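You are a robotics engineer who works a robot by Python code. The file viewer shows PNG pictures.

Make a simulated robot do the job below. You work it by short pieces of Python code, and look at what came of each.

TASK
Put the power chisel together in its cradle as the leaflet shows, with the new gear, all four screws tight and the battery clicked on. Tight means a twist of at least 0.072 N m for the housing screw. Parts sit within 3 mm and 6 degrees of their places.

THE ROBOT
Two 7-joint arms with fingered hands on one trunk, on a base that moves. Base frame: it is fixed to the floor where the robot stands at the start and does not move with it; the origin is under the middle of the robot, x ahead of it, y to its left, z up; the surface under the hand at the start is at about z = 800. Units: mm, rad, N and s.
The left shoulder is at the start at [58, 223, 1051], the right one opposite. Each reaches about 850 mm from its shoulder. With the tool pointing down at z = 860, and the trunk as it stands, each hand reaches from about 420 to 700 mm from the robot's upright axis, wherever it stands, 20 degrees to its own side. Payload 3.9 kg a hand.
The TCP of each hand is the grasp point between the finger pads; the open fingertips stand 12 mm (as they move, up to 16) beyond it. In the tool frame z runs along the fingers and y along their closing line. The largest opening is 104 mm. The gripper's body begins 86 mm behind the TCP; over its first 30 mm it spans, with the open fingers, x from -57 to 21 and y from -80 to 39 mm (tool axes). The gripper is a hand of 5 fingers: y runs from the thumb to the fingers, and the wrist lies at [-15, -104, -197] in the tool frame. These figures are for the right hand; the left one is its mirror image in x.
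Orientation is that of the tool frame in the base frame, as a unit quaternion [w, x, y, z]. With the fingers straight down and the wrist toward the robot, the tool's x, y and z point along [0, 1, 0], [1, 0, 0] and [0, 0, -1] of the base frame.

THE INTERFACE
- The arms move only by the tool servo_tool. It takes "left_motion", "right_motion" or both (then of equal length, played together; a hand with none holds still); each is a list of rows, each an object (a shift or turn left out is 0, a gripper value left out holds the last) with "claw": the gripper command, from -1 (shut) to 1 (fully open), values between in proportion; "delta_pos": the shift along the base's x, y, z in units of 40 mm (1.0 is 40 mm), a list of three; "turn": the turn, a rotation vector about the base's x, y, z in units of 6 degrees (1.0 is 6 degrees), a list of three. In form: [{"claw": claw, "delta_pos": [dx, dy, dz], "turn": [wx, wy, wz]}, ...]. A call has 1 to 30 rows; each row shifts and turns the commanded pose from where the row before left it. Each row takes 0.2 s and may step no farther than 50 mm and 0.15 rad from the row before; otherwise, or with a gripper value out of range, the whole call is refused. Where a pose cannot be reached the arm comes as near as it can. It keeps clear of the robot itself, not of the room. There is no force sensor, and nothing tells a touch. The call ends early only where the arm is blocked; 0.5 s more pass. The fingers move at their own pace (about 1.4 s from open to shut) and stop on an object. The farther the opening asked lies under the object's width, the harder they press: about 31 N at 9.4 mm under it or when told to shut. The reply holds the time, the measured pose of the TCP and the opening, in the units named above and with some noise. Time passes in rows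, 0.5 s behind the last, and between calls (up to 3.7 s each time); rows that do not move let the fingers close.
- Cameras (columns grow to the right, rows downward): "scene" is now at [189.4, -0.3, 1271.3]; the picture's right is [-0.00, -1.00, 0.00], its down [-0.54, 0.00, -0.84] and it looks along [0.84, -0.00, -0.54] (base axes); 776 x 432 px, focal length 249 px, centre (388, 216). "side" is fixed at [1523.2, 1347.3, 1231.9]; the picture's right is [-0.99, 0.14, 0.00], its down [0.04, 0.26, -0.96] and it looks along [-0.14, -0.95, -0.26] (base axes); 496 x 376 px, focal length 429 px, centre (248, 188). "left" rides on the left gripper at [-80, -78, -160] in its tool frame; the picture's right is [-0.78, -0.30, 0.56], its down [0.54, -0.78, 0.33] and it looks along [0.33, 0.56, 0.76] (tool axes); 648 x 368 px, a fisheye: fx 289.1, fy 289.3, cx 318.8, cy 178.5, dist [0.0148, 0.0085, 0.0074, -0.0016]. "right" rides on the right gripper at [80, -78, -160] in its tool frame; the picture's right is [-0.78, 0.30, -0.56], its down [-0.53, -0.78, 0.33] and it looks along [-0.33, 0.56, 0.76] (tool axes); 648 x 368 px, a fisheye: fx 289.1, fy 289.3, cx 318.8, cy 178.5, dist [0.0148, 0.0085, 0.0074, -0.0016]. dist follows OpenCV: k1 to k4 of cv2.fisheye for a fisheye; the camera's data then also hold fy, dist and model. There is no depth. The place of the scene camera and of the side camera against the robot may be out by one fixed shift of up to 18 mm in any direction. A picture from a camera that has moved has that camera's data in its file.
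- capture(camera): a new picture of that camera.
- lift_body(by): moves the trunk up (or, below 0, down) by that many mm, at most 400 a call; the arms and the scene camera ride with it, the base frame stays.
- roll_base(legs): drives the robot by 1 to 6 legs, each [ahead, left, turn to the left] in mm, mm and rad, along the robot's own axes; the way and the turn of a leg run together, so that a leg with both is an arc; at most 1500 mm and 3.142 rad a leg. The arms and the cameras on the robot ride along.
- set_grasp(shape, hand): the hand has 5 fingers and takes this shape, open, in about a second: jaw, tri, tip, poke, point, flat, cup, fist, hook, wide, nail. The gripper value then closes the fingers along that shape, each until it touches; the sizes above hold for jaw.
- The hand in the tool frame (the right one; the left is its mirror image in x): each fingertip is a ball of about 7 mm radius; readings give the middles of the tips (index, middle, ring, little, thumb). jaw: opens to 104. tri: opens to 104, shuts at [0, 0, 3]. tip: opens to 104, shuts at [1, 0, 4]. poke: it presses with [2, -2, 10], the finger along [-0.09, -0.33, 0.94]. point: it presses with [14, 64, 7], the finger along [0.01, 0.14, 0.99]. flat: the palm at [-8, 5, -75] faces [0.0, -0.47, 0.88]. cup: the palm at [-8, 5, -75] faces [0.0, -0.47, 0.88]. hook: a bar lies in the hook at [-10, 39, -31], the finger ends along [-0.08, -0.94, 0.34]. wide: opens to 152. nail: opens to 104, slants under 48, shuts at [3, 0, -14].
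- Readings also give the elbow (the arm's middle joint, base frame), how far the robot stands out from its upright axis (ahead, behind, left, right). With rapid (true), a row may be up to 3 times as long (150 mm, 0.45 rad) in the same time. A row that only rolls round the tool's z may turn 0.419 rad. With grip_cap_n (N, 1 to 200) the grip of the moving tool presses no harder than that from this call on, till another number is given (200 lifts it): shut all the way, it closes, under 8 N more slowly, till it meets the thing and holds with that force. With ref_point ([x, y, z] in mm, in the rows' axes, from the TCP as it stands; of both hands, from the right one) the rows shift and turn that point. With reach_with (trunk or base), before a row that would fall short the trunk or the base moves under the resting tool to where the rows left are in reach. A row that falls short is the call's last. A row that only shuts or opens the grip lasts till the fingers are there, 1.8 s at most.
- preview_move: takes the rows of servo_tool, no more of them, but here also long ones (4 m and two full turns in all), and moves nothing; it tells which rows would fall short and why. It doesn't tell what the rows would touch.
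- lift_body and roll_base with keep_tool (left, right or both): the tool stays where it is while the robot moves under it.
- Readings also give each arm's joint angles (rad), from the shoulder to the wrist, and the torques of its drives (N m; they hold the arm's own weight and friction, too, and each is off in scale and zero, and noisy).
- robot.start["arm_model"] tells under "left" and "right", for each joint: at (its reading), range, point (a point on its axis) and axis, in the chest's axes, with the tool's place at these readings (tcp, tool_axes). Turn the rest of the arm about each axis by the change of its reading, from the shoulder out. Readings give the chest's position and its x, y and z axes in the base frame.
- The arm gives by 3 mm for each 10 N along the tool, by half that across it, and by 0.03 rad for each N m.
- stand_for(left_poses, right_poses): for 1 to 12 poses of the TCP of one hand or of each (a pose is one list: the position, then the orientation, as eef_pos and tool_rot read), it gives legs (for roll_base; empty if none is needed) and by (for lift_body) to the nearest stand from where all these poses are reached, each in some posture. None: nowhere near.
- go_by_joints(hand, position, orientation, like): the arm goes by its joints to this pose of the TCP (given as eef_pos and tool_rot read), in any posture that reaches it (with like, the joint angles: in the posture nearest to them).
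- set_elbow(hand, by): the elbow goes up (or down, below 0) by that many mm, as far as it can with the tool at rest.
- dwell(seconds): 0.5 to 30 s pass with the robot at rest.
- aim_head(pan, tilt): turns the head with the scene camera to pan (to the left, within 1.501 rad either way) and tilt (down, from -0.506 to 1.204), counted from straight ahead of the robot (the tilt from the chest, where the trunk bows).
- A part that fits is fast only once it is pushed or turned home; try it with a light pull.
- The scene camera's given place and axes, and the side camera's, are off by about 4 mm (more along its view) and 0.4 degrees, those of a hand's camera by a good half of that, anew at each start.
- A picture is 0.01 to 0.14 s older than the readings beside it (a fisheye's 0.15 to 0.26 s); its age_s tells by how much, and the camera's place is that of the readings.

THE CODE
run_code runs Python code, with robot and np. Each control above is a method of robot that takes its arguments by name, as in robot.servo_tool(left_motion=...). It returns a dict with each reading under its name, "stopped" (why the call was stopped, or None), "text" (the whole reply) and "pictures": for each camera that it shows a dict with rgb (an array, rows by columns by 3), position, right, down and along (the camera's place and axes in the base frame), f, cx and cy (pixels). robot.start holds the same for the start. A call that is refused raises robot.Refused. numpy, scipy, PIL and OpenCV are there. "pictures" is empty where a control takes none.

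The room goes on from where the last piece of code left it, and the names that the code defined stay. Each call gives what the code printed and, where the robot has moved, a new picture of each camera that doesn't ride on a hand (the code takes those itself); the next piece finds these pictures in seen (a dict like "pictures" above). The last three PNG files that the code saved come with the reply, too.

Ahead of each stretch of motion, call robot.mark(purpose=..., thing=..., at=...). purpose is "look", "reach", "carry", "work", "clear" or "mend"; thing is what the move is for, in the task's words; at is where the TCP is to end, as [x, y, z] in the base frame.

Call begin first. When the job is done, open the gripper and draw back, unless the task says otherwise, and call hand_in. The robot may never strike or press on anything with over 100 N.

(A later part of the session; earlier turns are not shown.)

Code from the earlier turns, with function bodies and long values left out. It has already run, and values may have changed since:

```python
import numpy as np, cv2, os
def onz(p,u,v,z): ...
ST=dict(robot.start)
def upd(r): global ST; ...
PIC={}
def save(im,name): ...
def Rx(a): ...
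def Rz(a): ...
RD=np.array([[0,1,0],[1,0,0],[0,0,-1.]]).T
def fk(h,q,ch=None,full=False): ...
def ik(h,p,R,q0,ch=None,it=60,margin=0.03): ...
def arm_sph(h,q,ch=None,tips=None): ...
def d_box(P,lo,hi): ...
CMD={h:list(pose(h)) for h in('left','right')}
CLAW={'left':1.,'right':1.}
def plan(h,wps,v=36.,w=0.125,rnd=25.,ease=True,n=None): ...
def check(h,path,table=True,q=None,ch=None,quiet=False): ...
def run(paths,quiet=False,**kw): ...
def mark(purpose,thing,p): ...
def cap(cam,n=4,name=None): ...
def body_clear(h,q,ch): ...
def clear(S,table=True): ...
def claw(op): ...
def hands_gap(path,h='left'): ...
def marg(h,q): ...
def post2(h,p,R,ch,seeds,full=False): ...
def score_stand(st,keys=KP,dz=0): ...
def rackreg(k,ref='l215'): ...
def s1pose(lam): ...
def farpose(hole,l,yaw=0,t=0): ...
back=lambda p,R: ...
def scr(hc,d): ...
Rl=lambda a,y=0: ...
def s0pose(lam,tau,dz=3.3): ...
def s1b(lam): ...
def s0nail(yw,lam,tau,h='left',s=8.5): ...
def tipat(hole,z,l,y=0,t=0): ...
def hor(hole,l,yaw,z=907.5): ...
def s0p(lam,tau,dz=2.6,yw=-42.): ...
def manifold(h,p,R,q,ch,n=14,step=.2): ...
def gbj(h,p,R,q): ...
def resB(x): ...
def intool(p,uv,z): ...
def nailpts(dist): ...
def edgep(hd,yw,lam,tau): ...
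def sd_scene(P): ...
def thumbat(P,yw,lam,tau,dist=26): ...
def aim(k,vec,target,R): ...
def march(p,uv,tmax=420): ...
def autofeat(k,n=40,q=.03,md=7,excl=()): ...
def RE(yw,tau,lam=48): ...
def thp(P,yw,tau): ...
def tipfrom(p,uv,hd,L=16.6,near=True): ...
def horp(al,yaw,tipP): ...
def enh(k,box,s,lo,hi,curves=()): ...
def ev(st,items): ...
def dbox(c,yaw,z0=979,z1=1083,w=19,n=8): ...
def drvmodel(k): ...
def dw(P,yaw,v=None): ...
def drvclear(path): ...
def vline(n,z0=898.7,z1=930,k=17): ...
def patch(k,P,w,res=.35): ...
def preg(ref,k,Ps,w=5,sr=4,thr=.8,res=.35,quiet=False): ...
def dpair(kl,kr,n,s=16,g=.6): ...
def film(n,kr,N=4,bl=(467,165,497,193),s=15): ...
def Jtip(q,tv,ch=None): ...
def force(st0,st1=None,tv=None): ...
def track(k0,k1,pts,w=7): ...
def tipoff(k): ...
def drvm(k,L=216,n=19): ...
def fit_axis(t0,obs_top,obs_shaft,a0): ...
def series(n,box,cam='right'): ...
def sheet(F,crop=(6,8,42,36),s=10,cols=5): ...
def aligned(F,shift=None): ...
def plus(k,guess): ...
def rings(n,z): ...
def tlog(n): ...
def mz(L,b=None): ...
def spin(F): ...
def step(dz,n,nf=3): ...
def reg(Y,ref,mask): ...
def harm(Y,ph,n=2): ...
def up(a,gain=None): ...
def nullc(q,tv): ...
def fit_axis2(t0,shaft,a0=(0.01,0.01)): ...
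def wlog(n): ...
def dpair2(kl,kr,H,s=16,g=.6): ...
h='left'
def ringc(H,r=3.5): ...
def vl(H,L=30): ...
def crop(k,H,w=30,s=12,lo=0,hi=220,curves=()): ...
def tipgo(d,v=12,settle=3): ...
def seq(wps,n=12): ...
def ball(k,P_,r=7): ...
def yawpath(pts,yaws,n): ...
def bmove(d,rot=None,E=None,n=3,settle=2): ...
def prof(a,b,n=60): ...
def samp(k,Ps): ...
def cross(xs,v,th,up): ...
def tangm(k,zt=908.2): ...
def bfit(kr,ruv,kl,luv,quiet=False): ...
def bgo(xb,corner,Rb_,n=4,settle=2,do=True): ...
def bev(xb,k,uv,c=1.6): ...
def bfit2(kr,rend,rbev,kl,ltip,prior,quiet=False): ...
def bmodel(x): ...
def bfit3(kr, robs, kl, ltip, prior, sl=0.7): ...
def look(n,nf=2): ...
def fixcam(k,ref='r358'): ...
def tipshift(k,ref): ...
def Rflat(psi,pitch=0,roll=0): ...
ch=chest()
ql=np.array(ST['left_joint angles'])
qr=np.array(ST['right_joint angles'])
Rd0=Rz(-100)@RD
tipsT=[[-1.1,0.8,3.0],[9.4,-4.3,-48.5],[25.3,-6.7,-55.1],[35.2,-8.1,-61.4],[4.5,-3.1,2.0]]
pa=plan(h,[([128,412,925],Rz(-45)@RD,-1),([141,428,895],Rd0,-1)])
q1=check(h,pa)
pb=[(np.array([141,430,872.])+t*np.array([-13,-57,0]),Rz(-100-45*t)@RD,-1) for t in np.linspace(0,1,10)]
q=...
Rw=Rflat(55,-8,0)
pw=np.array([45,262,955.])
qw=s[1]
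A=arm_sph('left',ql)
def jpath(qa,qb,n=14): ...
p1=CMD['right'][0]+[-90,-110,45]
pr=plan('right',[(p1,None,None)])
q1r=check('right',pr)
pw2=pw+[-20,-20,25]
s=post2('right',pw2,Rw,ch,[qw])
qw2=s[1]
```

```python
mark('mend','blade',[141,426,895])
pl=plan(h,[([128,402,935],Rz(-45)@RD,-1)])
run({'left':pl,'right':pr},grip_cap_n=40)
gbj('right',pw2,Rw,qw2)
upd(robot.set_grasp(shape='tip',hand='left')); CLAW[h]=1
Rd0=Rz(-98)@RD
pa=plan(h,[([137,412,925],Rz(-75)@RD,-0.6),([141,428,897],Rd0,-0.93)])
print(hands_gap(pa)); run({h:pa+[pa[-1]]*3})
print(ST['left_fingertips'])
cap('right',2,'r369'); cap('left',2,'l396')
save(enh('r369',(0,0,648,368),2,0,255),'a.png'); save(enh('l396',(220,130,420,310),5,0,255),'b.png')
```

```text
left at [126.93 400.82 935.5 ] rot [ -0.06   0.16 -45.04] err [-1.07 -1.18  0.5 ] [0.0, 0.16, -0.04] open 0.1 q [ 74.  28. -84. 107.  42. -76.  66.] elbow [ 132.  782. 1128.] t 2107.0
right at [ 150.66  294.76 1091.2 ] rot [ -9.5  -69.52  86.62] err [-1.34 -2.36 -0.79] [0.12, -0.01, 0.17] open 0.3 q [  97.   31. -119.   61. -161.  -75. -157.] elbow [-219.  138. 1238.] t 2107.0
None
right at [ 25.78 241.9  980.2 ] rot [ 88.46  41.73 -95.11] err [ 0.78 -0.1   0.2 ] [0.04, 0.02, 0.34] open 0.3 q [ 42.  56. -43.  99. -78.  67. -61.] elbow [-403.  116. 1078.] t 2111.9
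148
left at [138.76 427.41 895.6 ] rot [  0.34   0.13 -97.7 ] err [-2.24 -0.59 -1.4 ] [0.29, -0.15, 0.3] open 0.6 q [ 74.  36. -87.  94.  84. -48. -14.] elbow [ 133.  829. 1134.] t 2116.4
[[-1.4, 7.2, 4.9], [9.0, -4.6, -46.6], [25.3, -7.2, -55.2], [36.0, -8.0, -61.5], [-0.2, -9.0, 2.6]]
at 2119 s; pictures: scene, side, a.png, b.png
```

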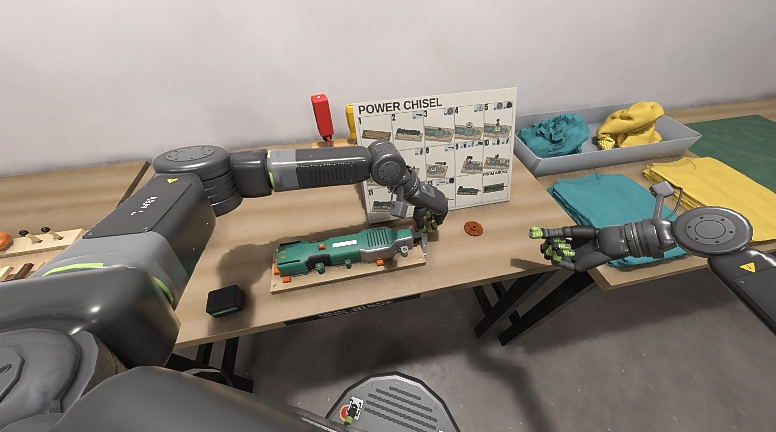

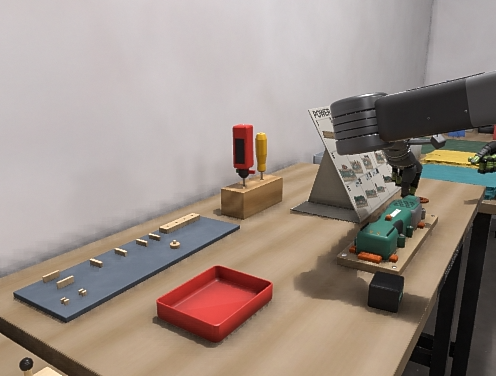

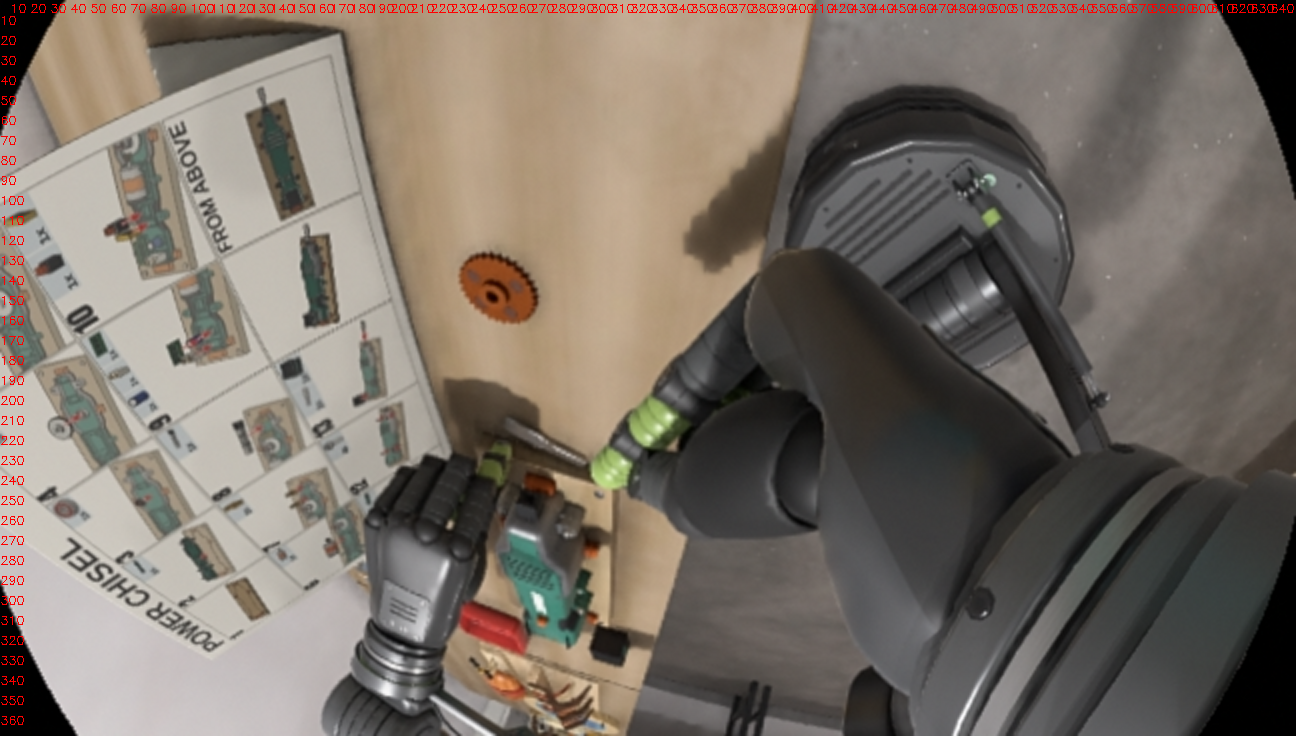

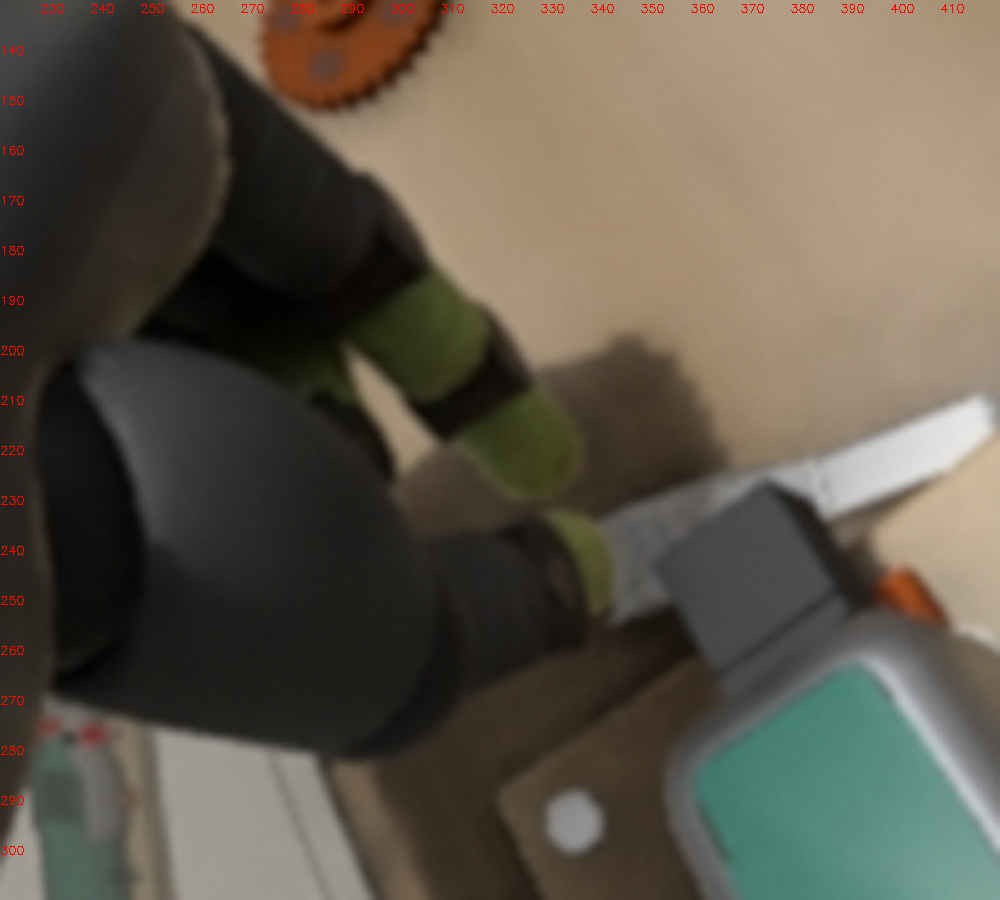

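```python
def bout(tip,hd,z=864.):
    a=np.array([np.cos(np.radians(hd)),np.sin(np.radians(hd)),0]); b=np.array([-a[1],a[0],0]); t=np.array([tip[0],tip[1],0.])
    pts=[(0,7.85,862.),(20,8,864.5),(40,4.65,866),(70,4.65,866.5)]
    P=[t+a*s+b*w+[0,0,z_] for s,w,z_ in pts]+[t+a*s-b*w+[0,0,z_] for s,w,z_ in pts[::-1]]
    P=np.array(P+[P[0]]); return np.vstack([np.linspace(P[i],P[i+1],12) for i in range(len(P)-1)])
Bo=bout((151,426.5),163.5)
save(np.hstack([enh('l396',(325,195,430,280),8,0,255,[Bo])[:680],enh('r369',(235,190,305,275),8,0,255,[Bo])[:680]]),'a.png')
```

```text
at 2119 s; pictures: a.png
```

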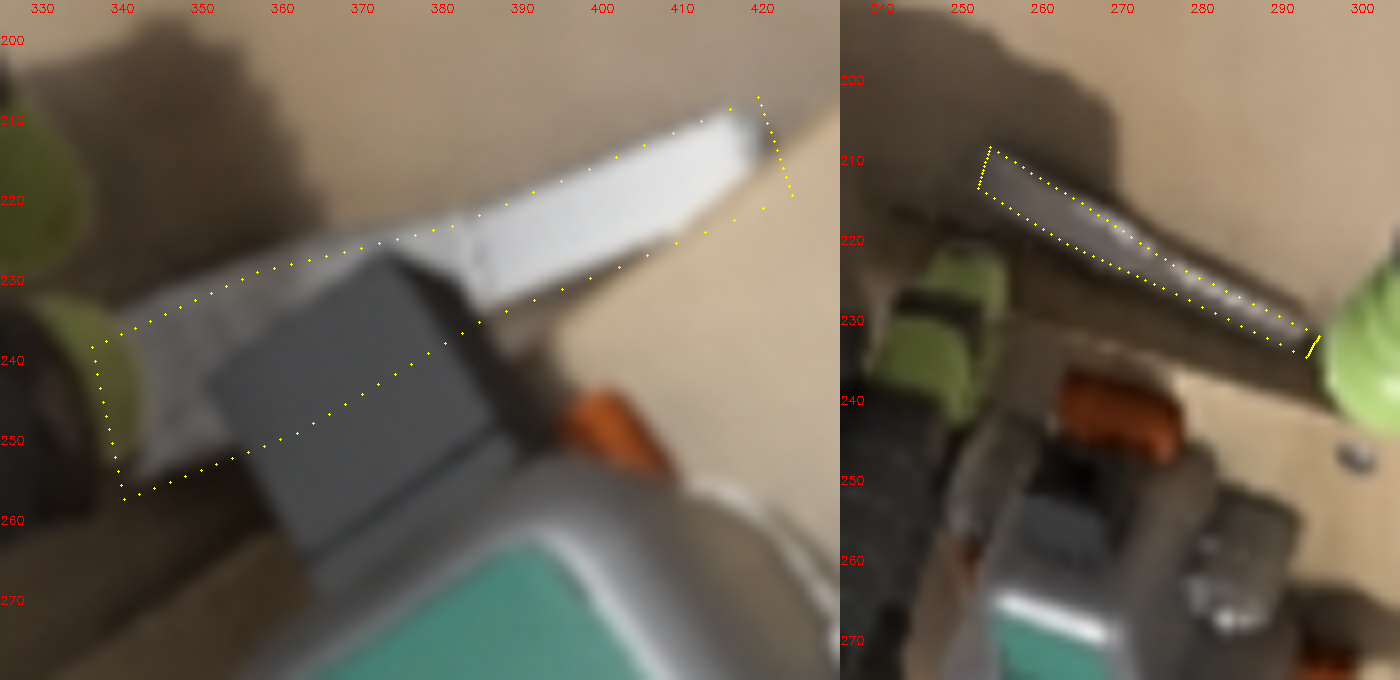

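```python
mark('mend','blade',[137,408,872])
base=dict(ST)
pa=plan(h,[([142,429,880],Rd0,-1,10),([142,429,872.3],Rd0,-1,3)])
run({h:pa+[pa[-1]]*1},grip_cap_n=8); print(force(base)[0],ST['left_fingertips'])
pa=plan(h,[([138,408,872.3],Rz(-112)@RD,-1,4)])
run({h:pa+[pa[-1]]*1}); print(ST['left_fingertips'])
cap('right',1,'r370'); cap('left',1,'l397')
save(np.hstack([enh('l397',(290,170,450,300),5,0,255,[Bo])[:640],enh('r370',(225,170,315,260),8,0,255,[Bo])[:640]]),'a.png')
```

```text
left at [140.39 428.88 877.6 ] rot [  0.34   0.13 -97.7 ] err [-1.61 -0.12  5.3 ] [0.29, -0.15, 0.3] open 0.0 q [ 72.  35. -88.  92.  84. -46. -16.] elbow [ 132.  827. 1125.] t 2121.4
[1.5 0.8 4.4] [[-2.5, 5.4, 4.5], [8.5, -2.6, -57.3], [25.3, -5.6, -65.0], [36.3, -6.3, -70.1], [0.9, -5.0, 2.4]]
left at [138.15 408.39 872.1 ] rot [   0.36    0.14 -111.66] err [ 0.15  0.39 -0.2 ] [0.27, -0.19, 0.34] open 0.0 q [ 71.  29. -85.  83.  95. -52. -38.] elbow [ 127.  793. 1115.] t 2123.5
[[-2.5, 5.4, 4.5], [9.0, -1.9, -58.9], [24.9, -4.4, -66.5], [36.3, -5.6, -70.3], [0.9, -5.0, 2.4]]
at 2125 s; pictures: scene, side, a.png
```

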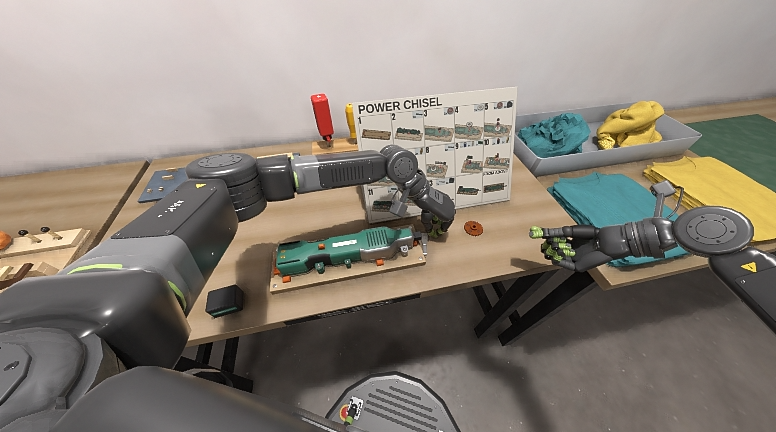

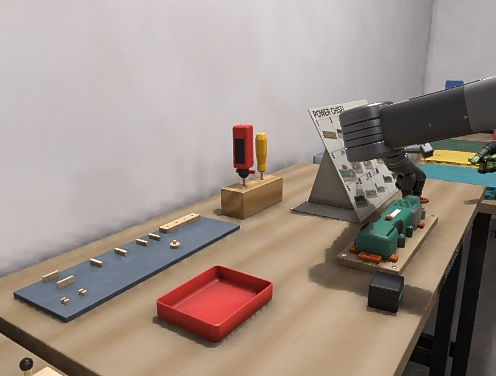

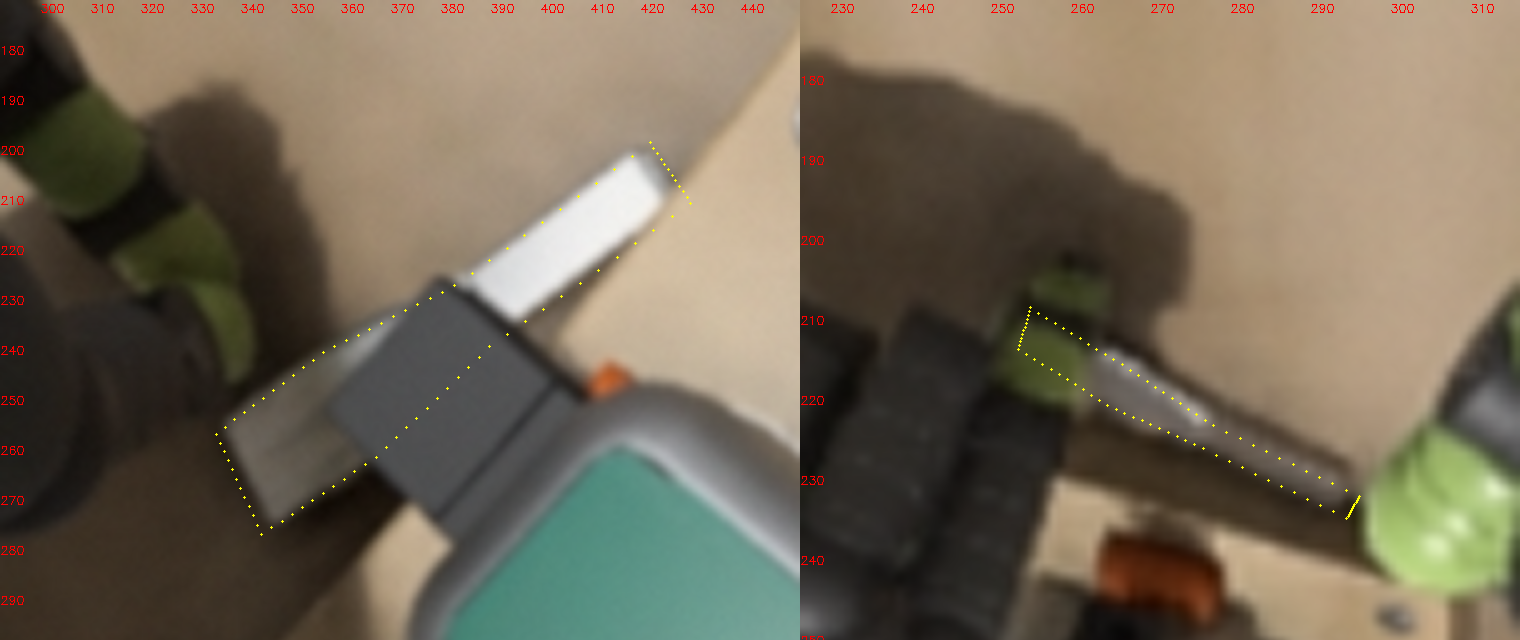

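```python
Rd1=Rx(20)@Rz(-100)@RD
ix=np.array([-2.5,5.4,4.5])
pc=np.array([141,428.8,864.5+7])-Rd1@ix; print(pc)
pa=plan(h,[([139,412,886],None,-1,12),(pc+[0,0,6],Rd1,-1,8),(pc+[0,0,-2.8],Rd1,-1,3)])
q1=check(h,pa); print(marg(h,q1))
base=dict(ST)
run({h:pa+[pa[-1]]*2}); print(force(base)[0],ST['left_fingertips'])
cap('right',1,'r371'); cap('left',1,'l398')
save(np.hstack([enh('l398',(290,170,450,300),5,0,255,[Bo])[:640],enh('r371',(225,170,315,260),8,0,255,[Bo])[:640]]),'a.png')
```

```text
[144.4  431.85 877.4 ]
left 9 rows; ik err 0.0 q [ 79.  23. -93.  79.  89. -64. -16.] {'leaf': (39.0, 15, 8), 'cradle': (4.0, 17, 7), 'works': (12.0, 18, 7), 'table': (1.0, 0, 8)}
46.260258874352076
left at [143.5  430.21 876.6 ] rot [ 14.5   17.48 -98.66] err [-0.9  -1.64  2.  ] [-0.03, 0.08, 0.23] open 0.0 q [ 79.  23. -93.  79.  89. -64. -15.] elbow [ 135.  753. 1152.] t 2129.2
[ 0.7 -0.5  3.4] [[-2.2, 3.7, 3.1], [9.0, -1.9, -58.9], [24.9, -4.4, -66.5], [36.3, -5.6, -70.3], [0.7, -4.9, 3.6]]
at 2131 s; pictures: scene, side, a.png
```

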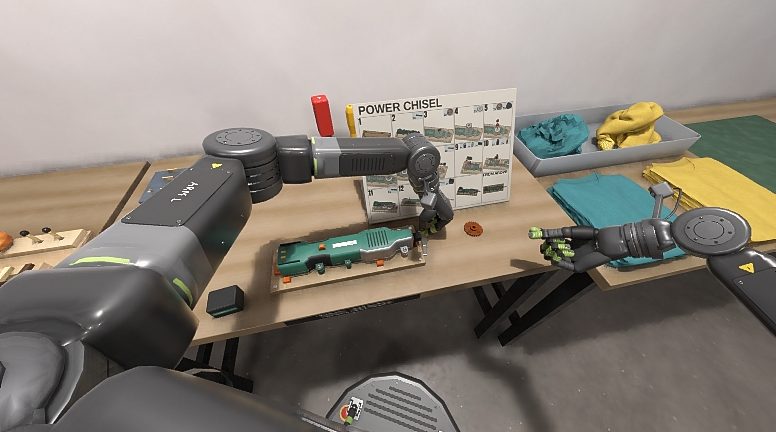

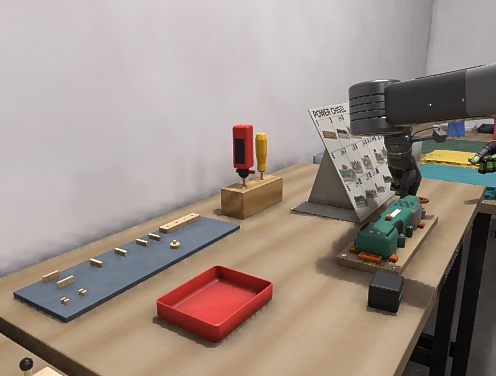

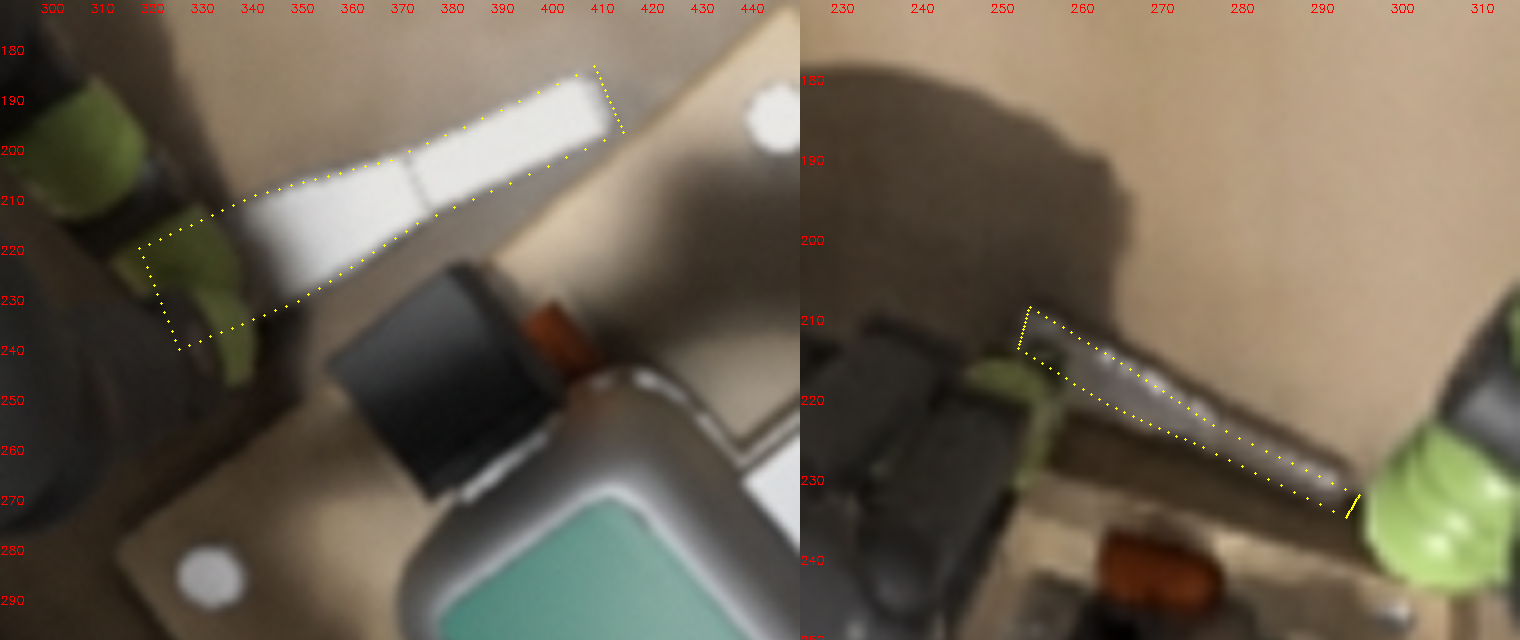

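```python
Ei=CMD[h][0]+CMD[h][1]@ix
bmove([-3,-22,-0.5],rot=[0,0,-12],E=Ei,n=6,settle=1); print(ST['left_fingertips'])
cap('right',1,'r372'); cap('left',1,'l399')
save(np.hstack([enh('l399',(290,170,450,300),5,0,255,[Bo])[:640],enh('r372',(225,170,315,260),8,0,255,[Bo])[:640]]),'a.png')
```

```text
left at [140.14 410.06 874.3 ] rot [  17.1    16.45 -110.76] err [-1.82  0.99  0.2 ] [0.14, -0.06, -0.09] open 0.0 q [ 78.  18. -92.  72.  92. -67. -30.] elbow [ 128.  726. 1147.] t 2135.0
[[-2.2, 3.7, 3.1], [9.0, -1.9, -58.9], [24.9, -4.4, -66.5], [36.3, -5.6, -70.3], [0.7, -4.9, 3.6]]
at 2136 s; pictures: scene, side, a.png
```

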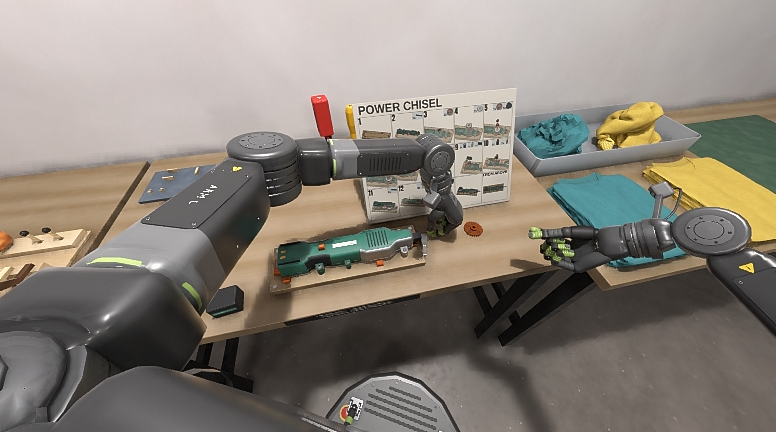

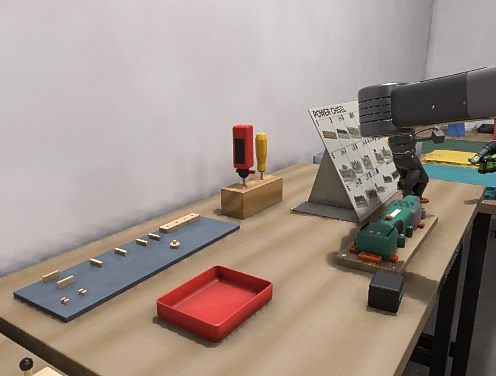

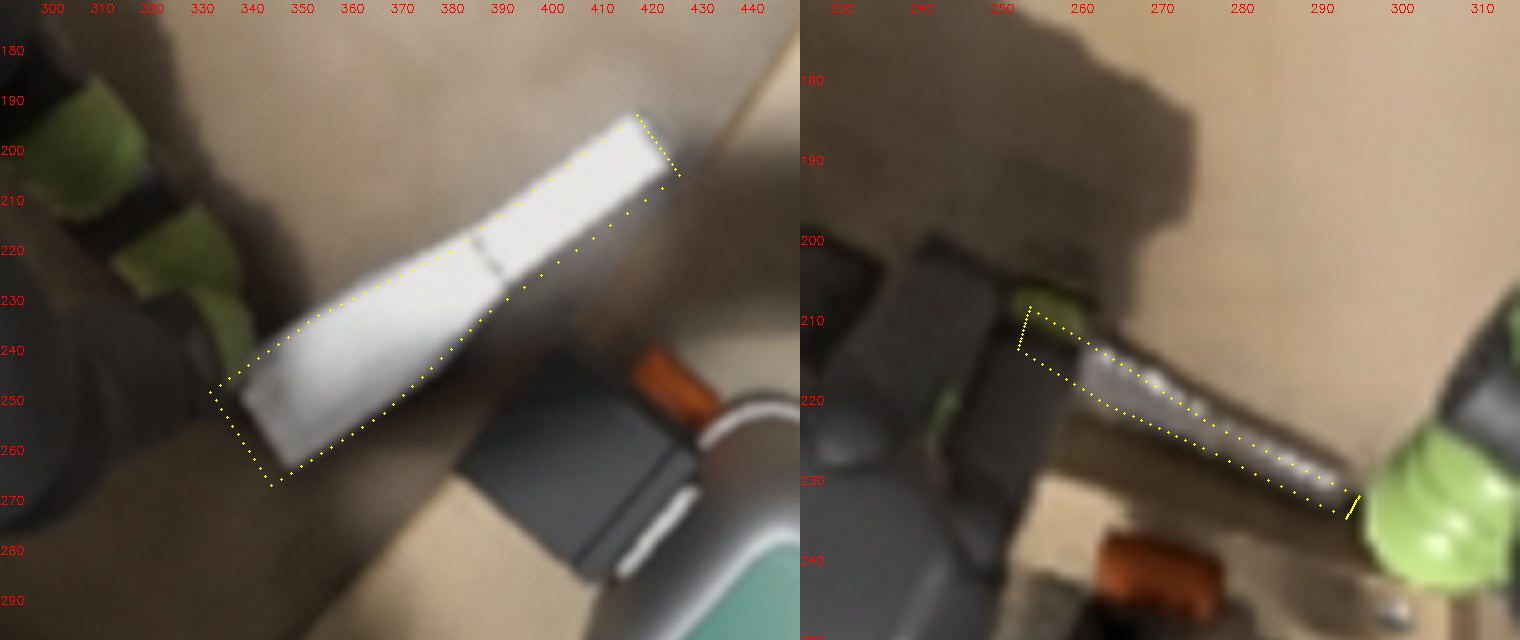

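```python
Rd2=Rz(-122)@RD
mark('mend','blade',[123,403,885])
th=np.array([0,-42,2.5])
pc=np.array([146,439,860.5+7])-Rd2@th; print(pc)
pa=plan(h,[(CMD[h][0]+[-3,0,14],None,-1,12),(pc+[0,-3,22],Rd2,claw(70),10)])
q1=check(h,pa); print(marg(h,q1))
run({h:pa+[pa[-1]]*3},grip_cap_n=40); print(ST['left_fingertips'])
cap('right',1,'r373'); cap('left',1,'l400'); cap('scene',1,'s53')
save(np.hstack([enh('l400',(250,150,450,330),4,0,255,[Bo])[:640],enh('r373',(225,170,315,260),8,0,255,[Bo])[:640]]),'a.png')
save(enh('s53',(390,180,480,270),9,0,255,[Bo]),'b.png')
```

```text
[123.74 403.38 870.  ]
left 6 rows; ik err 0.0 q [ 72.  26. -83.  79. 101. -59. -49.] {'leaf': (52.0, 15, 0), 'cradle': (26.0, 17, 0), 'works': (31.0, 18, 4), 'table': (6.0, 0, 0)}
49.411934211101666
left at [123.54 400.99 890.4 ] rot [   0.31    0.01 -121.8 ] err [-0.2   0.61 -1.6 ] [0.13, -0.22, 0.2] open 71.7 q [ 72.  27. -84.  81. 100. -58. -48.] elbow [ 129.  781. 1121.] t 2139.2
[[0.2, 40.8, 3.6], [8.7, -4.5, -47.4], [25.1, -6.6, -54.3], [37.5, -7.4, -62.1], [-0.4, -41.8, 3.3]]
at 2141 s; pictures: scene, side, a.png, b.png
```

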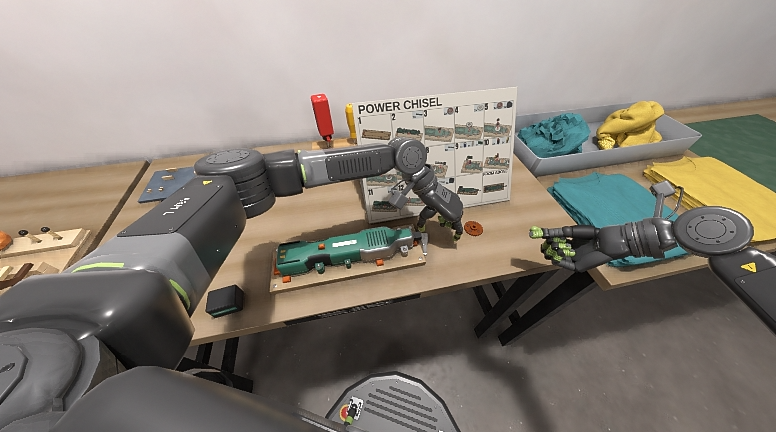

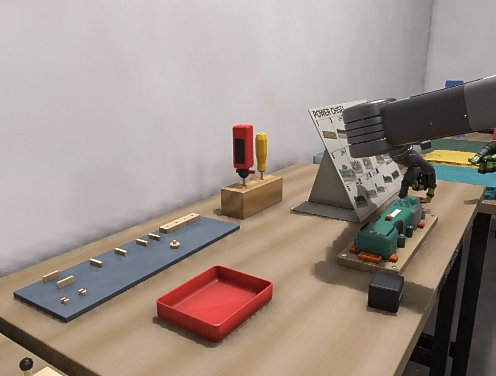

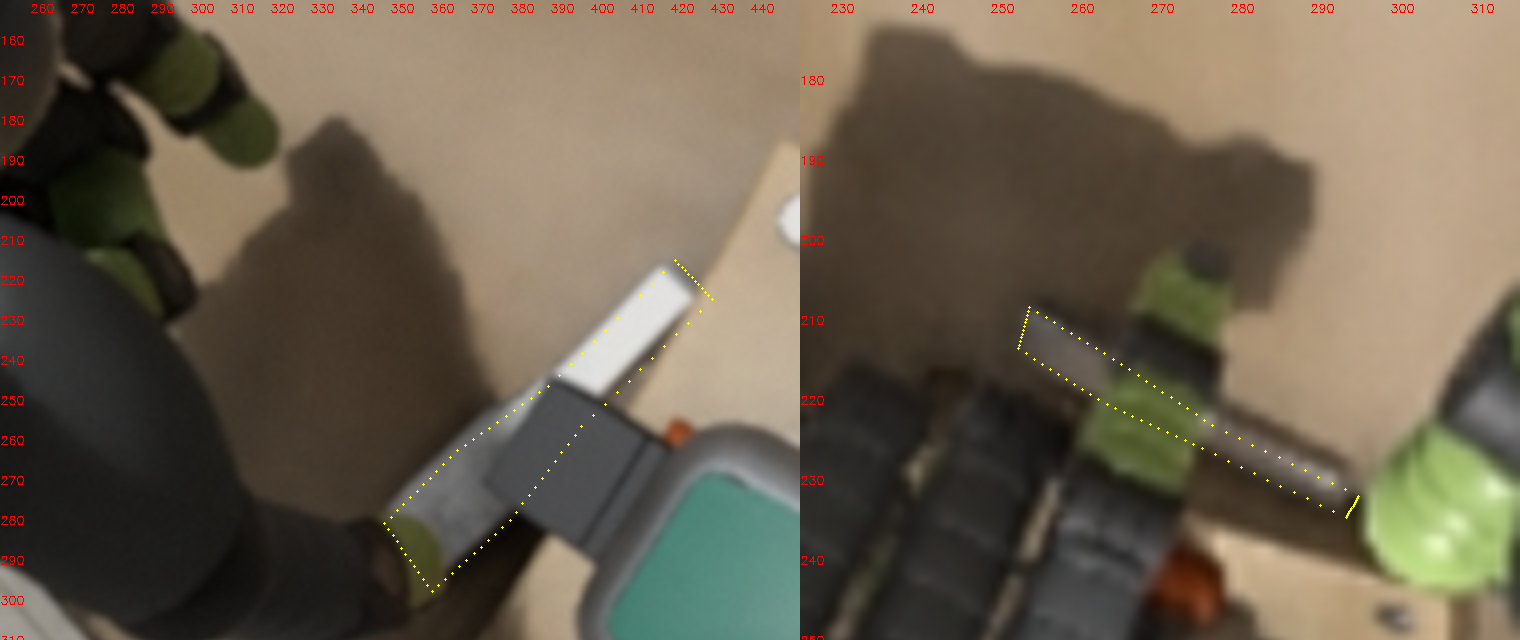

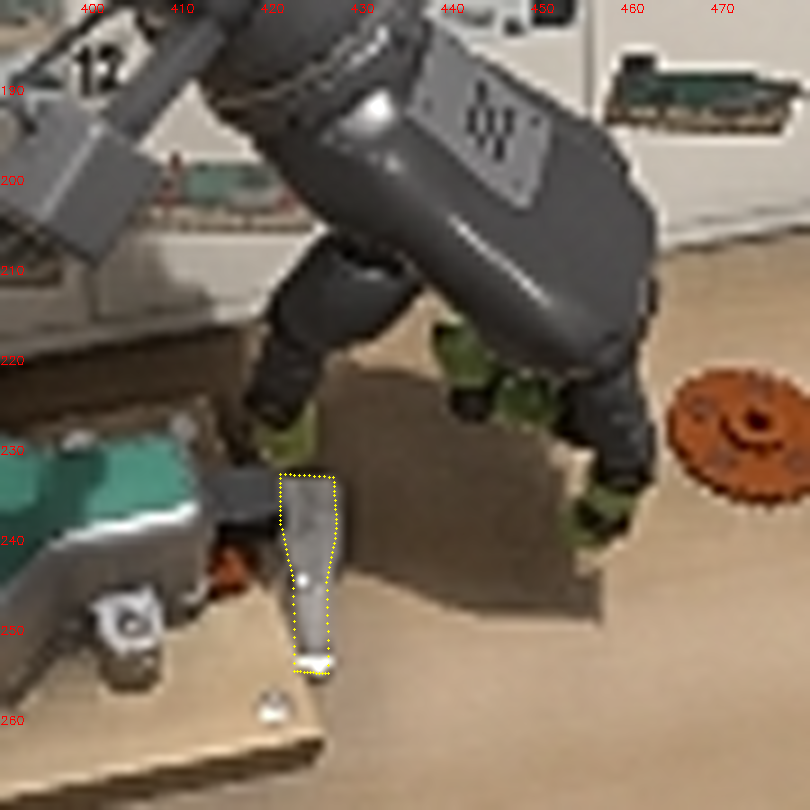

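```python
for x_ in (-4,0,4):
    print([intool(PIC['l400'],(341,293),z).round(1) for z in (-10,-16,-22)]); break
Rd2=Rx(6)@Rz(-122)@RD if False else Rd2
th=np.array([-0.4,-41.8,3.3])
pc=np.array([145.5,438.5,861+7])-Rd2@th; print(pc)
base=dict(ST)
pa=plan(h,[(pc+[0,0,8],Rd2,None,8),(pc,Rd2,None,3)])
run({h:pa+[pa[-1]]*2}); print(force(base)[0],ST['left_fingertips'])
cap('scene',1,'s54'); cap('left',1,'l401')
Ei=CMD[h][0]+Rd2@th
bmove([-2,-14,0],rot=[0,0,-4],E=Ei,n=5,settle=1); print(ST['left_fingertips'])
cap('scene',1,'s55'); cap('left',1,'l402')
save(np.hstack([enh('l401',(300,190,450,330),5,0,255,[Bo]),enh('l402',(300,190,450,330),5,0,255,[Bo])]),'a.png')
save(np.hstack([enh('s54',(400,200,470,270),9,0,255,[Bo]),enh('s55',(400,200,470,270),9,0,255,[Bo])]),'b.png')
```

```text
[array([ -2.7, -45.5, -10. ]), array([ -5.8, -46.8, -16. ]), array([ -9. , -48.2, -22. ])]
[123.69 402.84 871.3 ]
left at [124.73 403.41 871.7 ] rot [   0.42    0.27 -121.64] err [1.04 0.57 0.4 ] [0.36, -0.2, 0.36] open 69.0 q [ 70.  27. -84.  80. 100. -57. -50.] elbow [ 130.  778. 1112.] t 2145.2
[ 0.6 -0.   1.2] [[-0.1, 42.1, 3.9], [8.7, -4.5, -47.4], [25.1, -6.6, -54.3], [37.5, -7.4, -62.1], [-0.4, -41.8, 3.3]]
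left at [118.74 392.88 871.6 ] rot [  -0.07    0.19 -125.56] err [-0.51  2.43  0.3 ] [0.11, 0.12, 0.44] open 67.3 q [ 70.  24. -83.  76. 102. -59. -54.] elbow [ 124.  762. 1108.] t 2148.3
[[-0.1, 42.1, 3.9], [8.7, -4.5, -47.4], [25.1, -6.6, -54.3], [37.5, -7.4, -62.1], [-0.4, -41.8, 3.3]]
at 2150 s; pictures: scene, side, a.png, b.png
```

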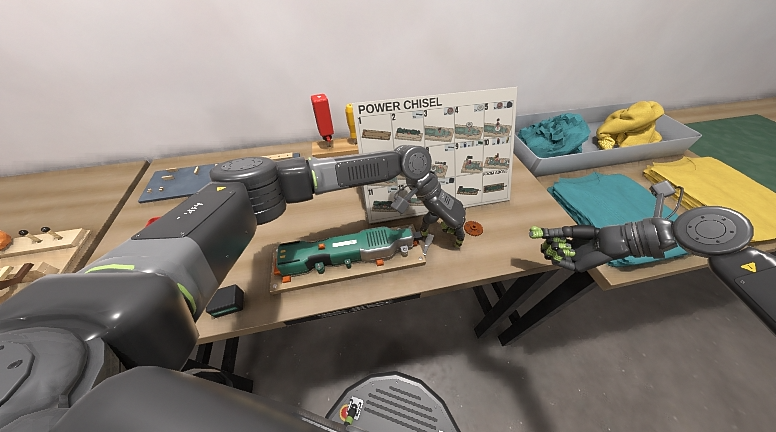

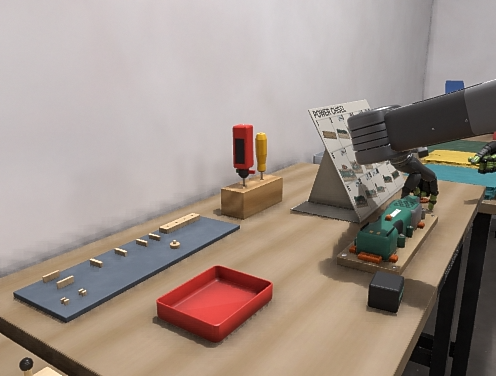

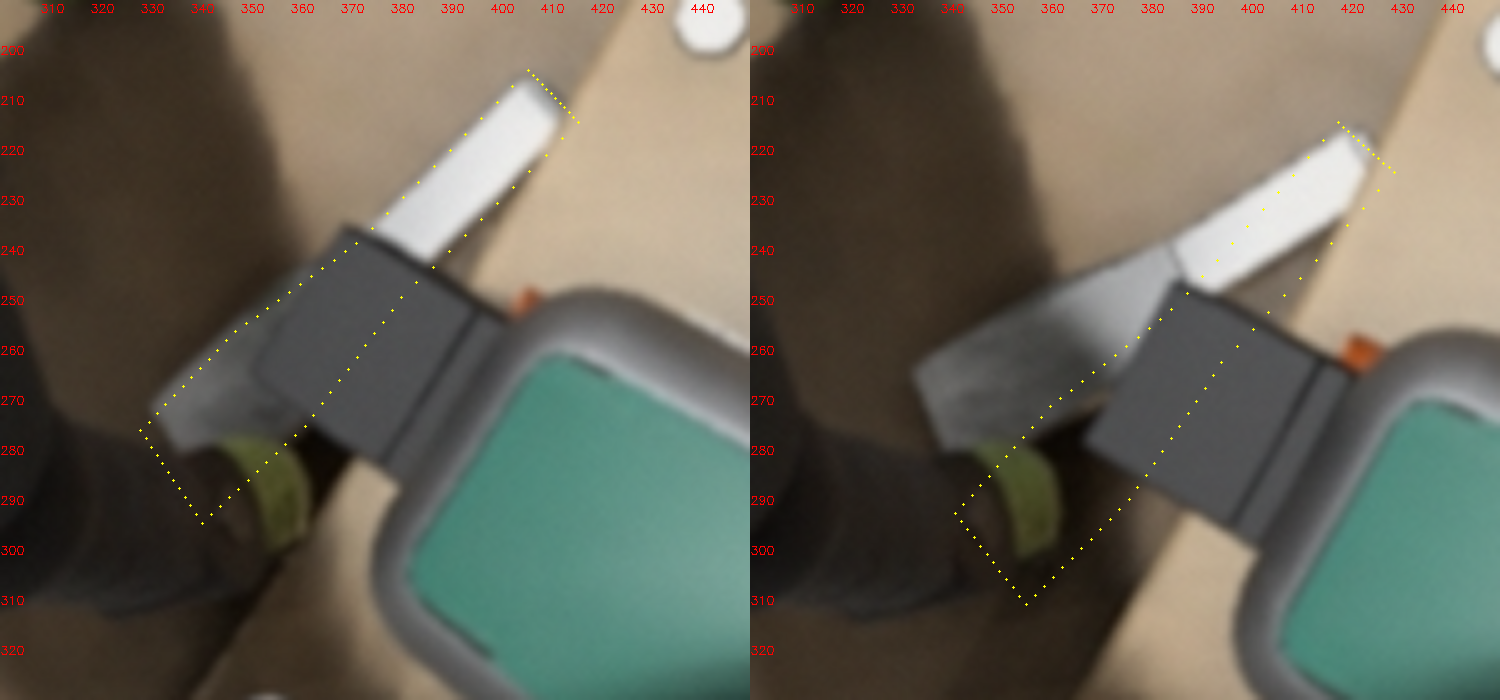

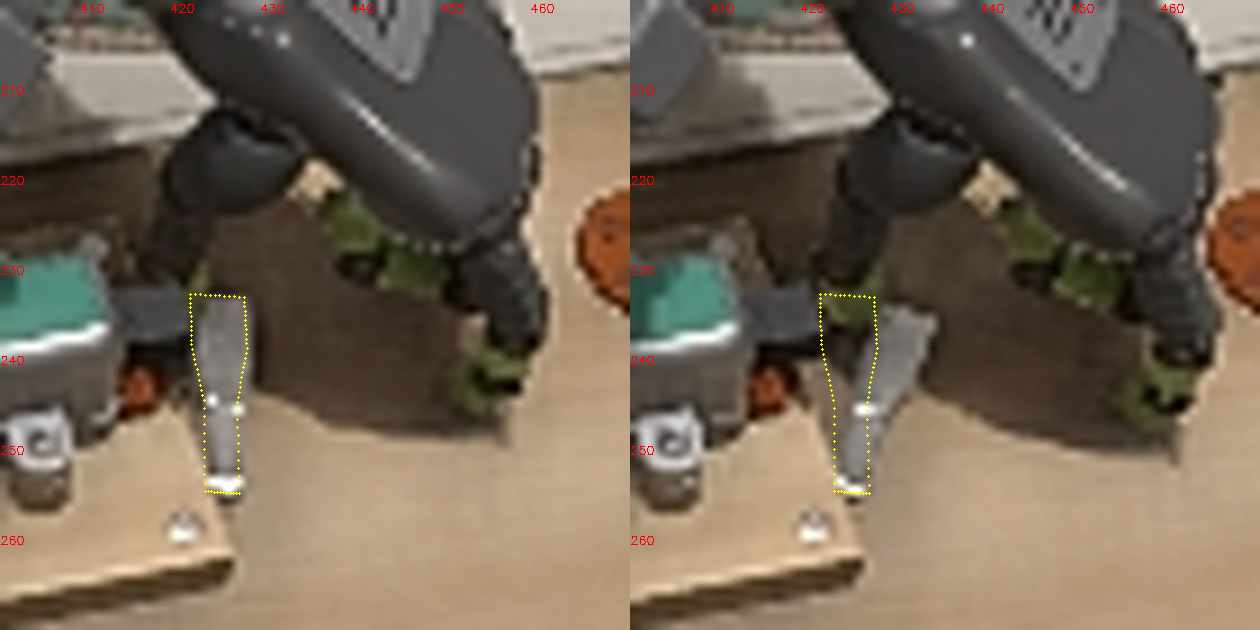

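```python
a_=onz(PIC['l402'],332.3,263.8,862); b_=onz(PIC['l402'],419.5,215.7,866); print(a_,b_)
hd=np.degrees(np.arctan2(*(b_-a_)[1::-1]))+np.degrees(3.2/70); print('heading',hd)
ax=np.array([np.cos(np.radians(hd)),np.sin(np.radians(hd)),0]); nb=np.array([-ax[1],ax[0],0])
tipc=a_-nb*7.85; pc=tipc+ax*11; pc[2]=871.8; print(tipc,pc)
Rd3=Rz(hd+90-360)@RD
pa=plan(h,[(pc,Rd3,claw(21),5)])
run({h:pa+[pa[-1]]*1}); print(ST['left_fingertips'])
run({h:[(pc,Rd3,-1)]*4},grip_cap_n=6); print(ST['left_fingertips'])
cap('left',1,'l403'); Bo=bout(tipc,hd)
save(enh('l403',(280,160,450,300),6,0,255,[Bo]),'a.png')
```

```text
[135.88 402.64 862.  ] [ 82.7  443.04 866.  ]
heading 145.39580184786496
[140.34 409.1  862.  ] [131.28 415.35 871.8 ]
left at [131.08 417.11 871.9 ] rot [   0.06    0.13 -124.57] err [-0.2   1.76  0.1 ] [0.11, 0.01, 0.03] open 15.5 q [ 70.  28. -83.  78. 103. -59. -55.] elbow [ 126.  785. 1111.] t 2154.0
[[-2.2, 13.7, 3.3], [8.0, -4.0, -48.7], [25.2, -6.6, -57.4], [35.9, -8.2, -63.9], [-1.3, -14.6, 4.1]]
left at [130.03 414.54 872.7 ] rot [  -0.31   -0.01 -124.57] err [-1.25 -0.81  0.9 ] [-0.13, 0.22, 0.03] open 0.1 q [ 70.  28. -83.  78. 103. -59. -56.] elbow [ 128.  786. 1113.] t 2155.7
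[[-1.2, 6.9, 5.7], [8.3, -4.2, -46.9], [25.0, -7.1, -56.0], [36.0, -7.9, -63.0], [-0.5, -6.3, 2.9]]
at 2157 s; pictures: scene, side, a.png
```

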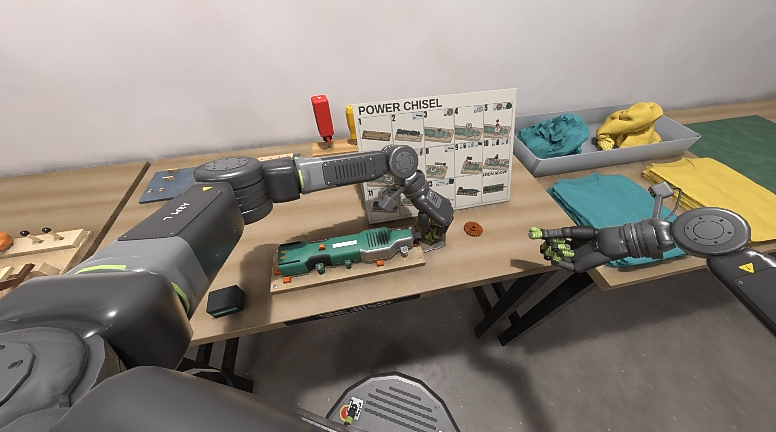

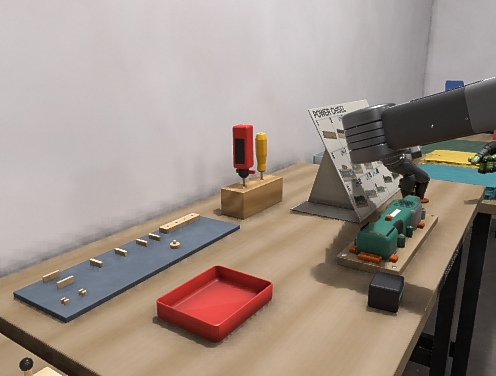

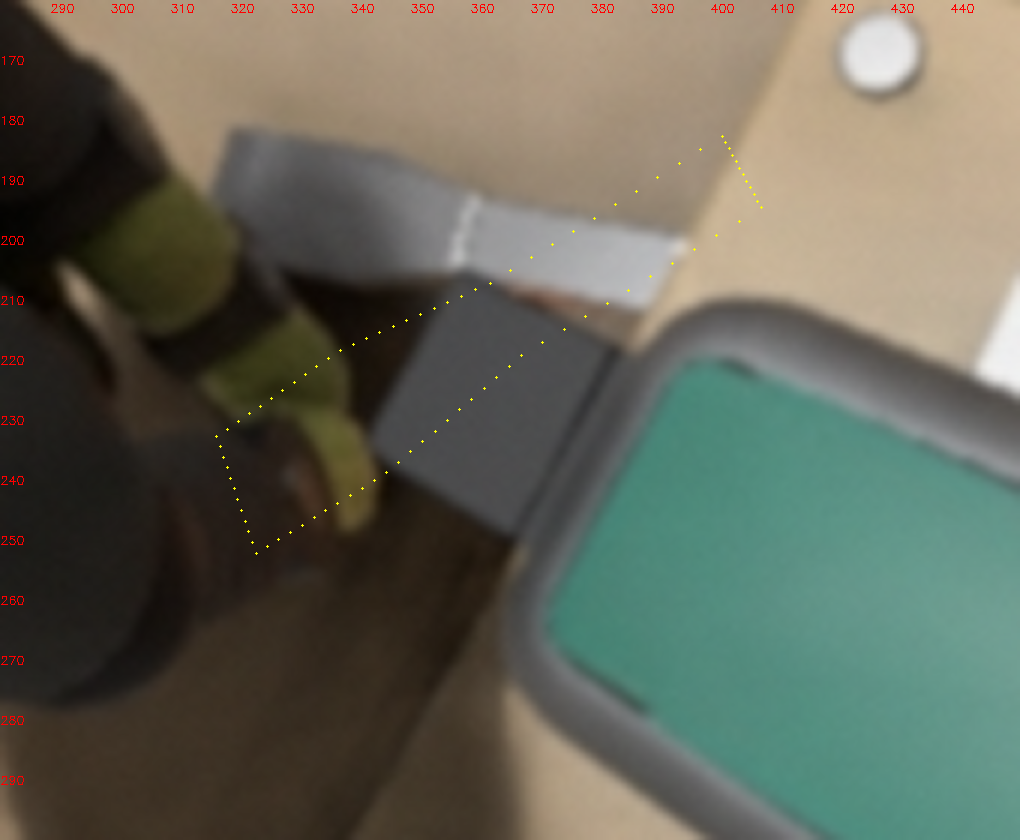

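```python
a_=onz(PIC['l403'],318.5,181.3,862); b_=onz(PIC['l403'],390,199.5,866); print(a_,b_)
hd=np.degrees(np.arctan2(*(b_-a_)[1::-1]))+np.degrees(3.2/68); print('heading',hd)
ax=np.array([np.cos(np.radians(hd)),np.sin(np.radians(hd)),0]); nb=np.array([-ax[1],ax[0],0])
tipc=a_-nb*7.85; print(tipc); Bo=bout(tipc,hd)
Rn=Rz(hd-90)@RD; pw_=tipc+ax*17
mark('mend','blade',[pw_[0],pw_[1],880])
pa=plan(h,[(CMD[h][0]+[1,0,28],None,-1,14),([122,390,915],Rz(-60)@RD,-1),([pw_[0],pw_[1]-3,905],Rn,-1)])
q1=check(h,pa); print(marg(h,q1),hands_gap(pa))
```

```text
[102.14 381.65 862.  ] [ 92.4  443.64 866.  ]
heading 101.6301911326962
[109.83 383.23 862.  ]
left 23 rows; ik err 0.0 q [  67.    8.  -83.   92.   34. -112.  115.] {'leaf': (39.0, 24, 0), 'cradle': (11.0, 17, 0), 'works': (13.0, 18, 0), 'table': (3.0, 0, 0)}
2.6405521241230376 75
at 2157 s; pictures: none, as the robot has not moved
```

```python
run({h:pa},grip_cap_n=40)
upd(robot.set_grasp(shape='nail',hand='left')); CLAW[h]=1
pa=plan(h,[([pw_[0],pw_[1]-2,872],Rn,claw(28),8)])
run({h:pa+[pa[-1]]*3}); print(ST['left_fingertips'])
cap('left',2,'l404'); cap('right',2,'r374'); cap('scene',1,'s56')
save(np.hstack([enh('l404',(270,150,420,300),5,0,255,[Bo])[:720],enh('r374',(235,170,325,260),8,0,255,[Bo])[:720]]),'a.png')
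```

```text
left at [104.87 397.19 905.6 ] rot [ 0.2   0.16 11.59] err [-1.53  0.31  0.6 ] [0.18, 0.18, -0.04] open 0.1 q [  72.    8.  -88.   93.   40. -110.  119.] elbow [ 101.  681. 1113.] t 2163.6
left at [104.78 398.19 873.1 ] rot [ 0.24  0.27 11.43] err [-1.62  0.31  1.1 ] [0.22, 0.29, -0.2] open 28.3 q [  72.    8.  -93.   91.   40. -105.  121.] elbow [  99.  675. 1105.] t 2167.4
[[-2.1, 21.1, -13.2], [9.6, -3.9, -46.5], [25.0, -7.1, -56.0], [36.9, -7.8, -61.6], [-0.8, -20.8, -15.0]]
at 2170 s; pictures: scene, side, a.png
```

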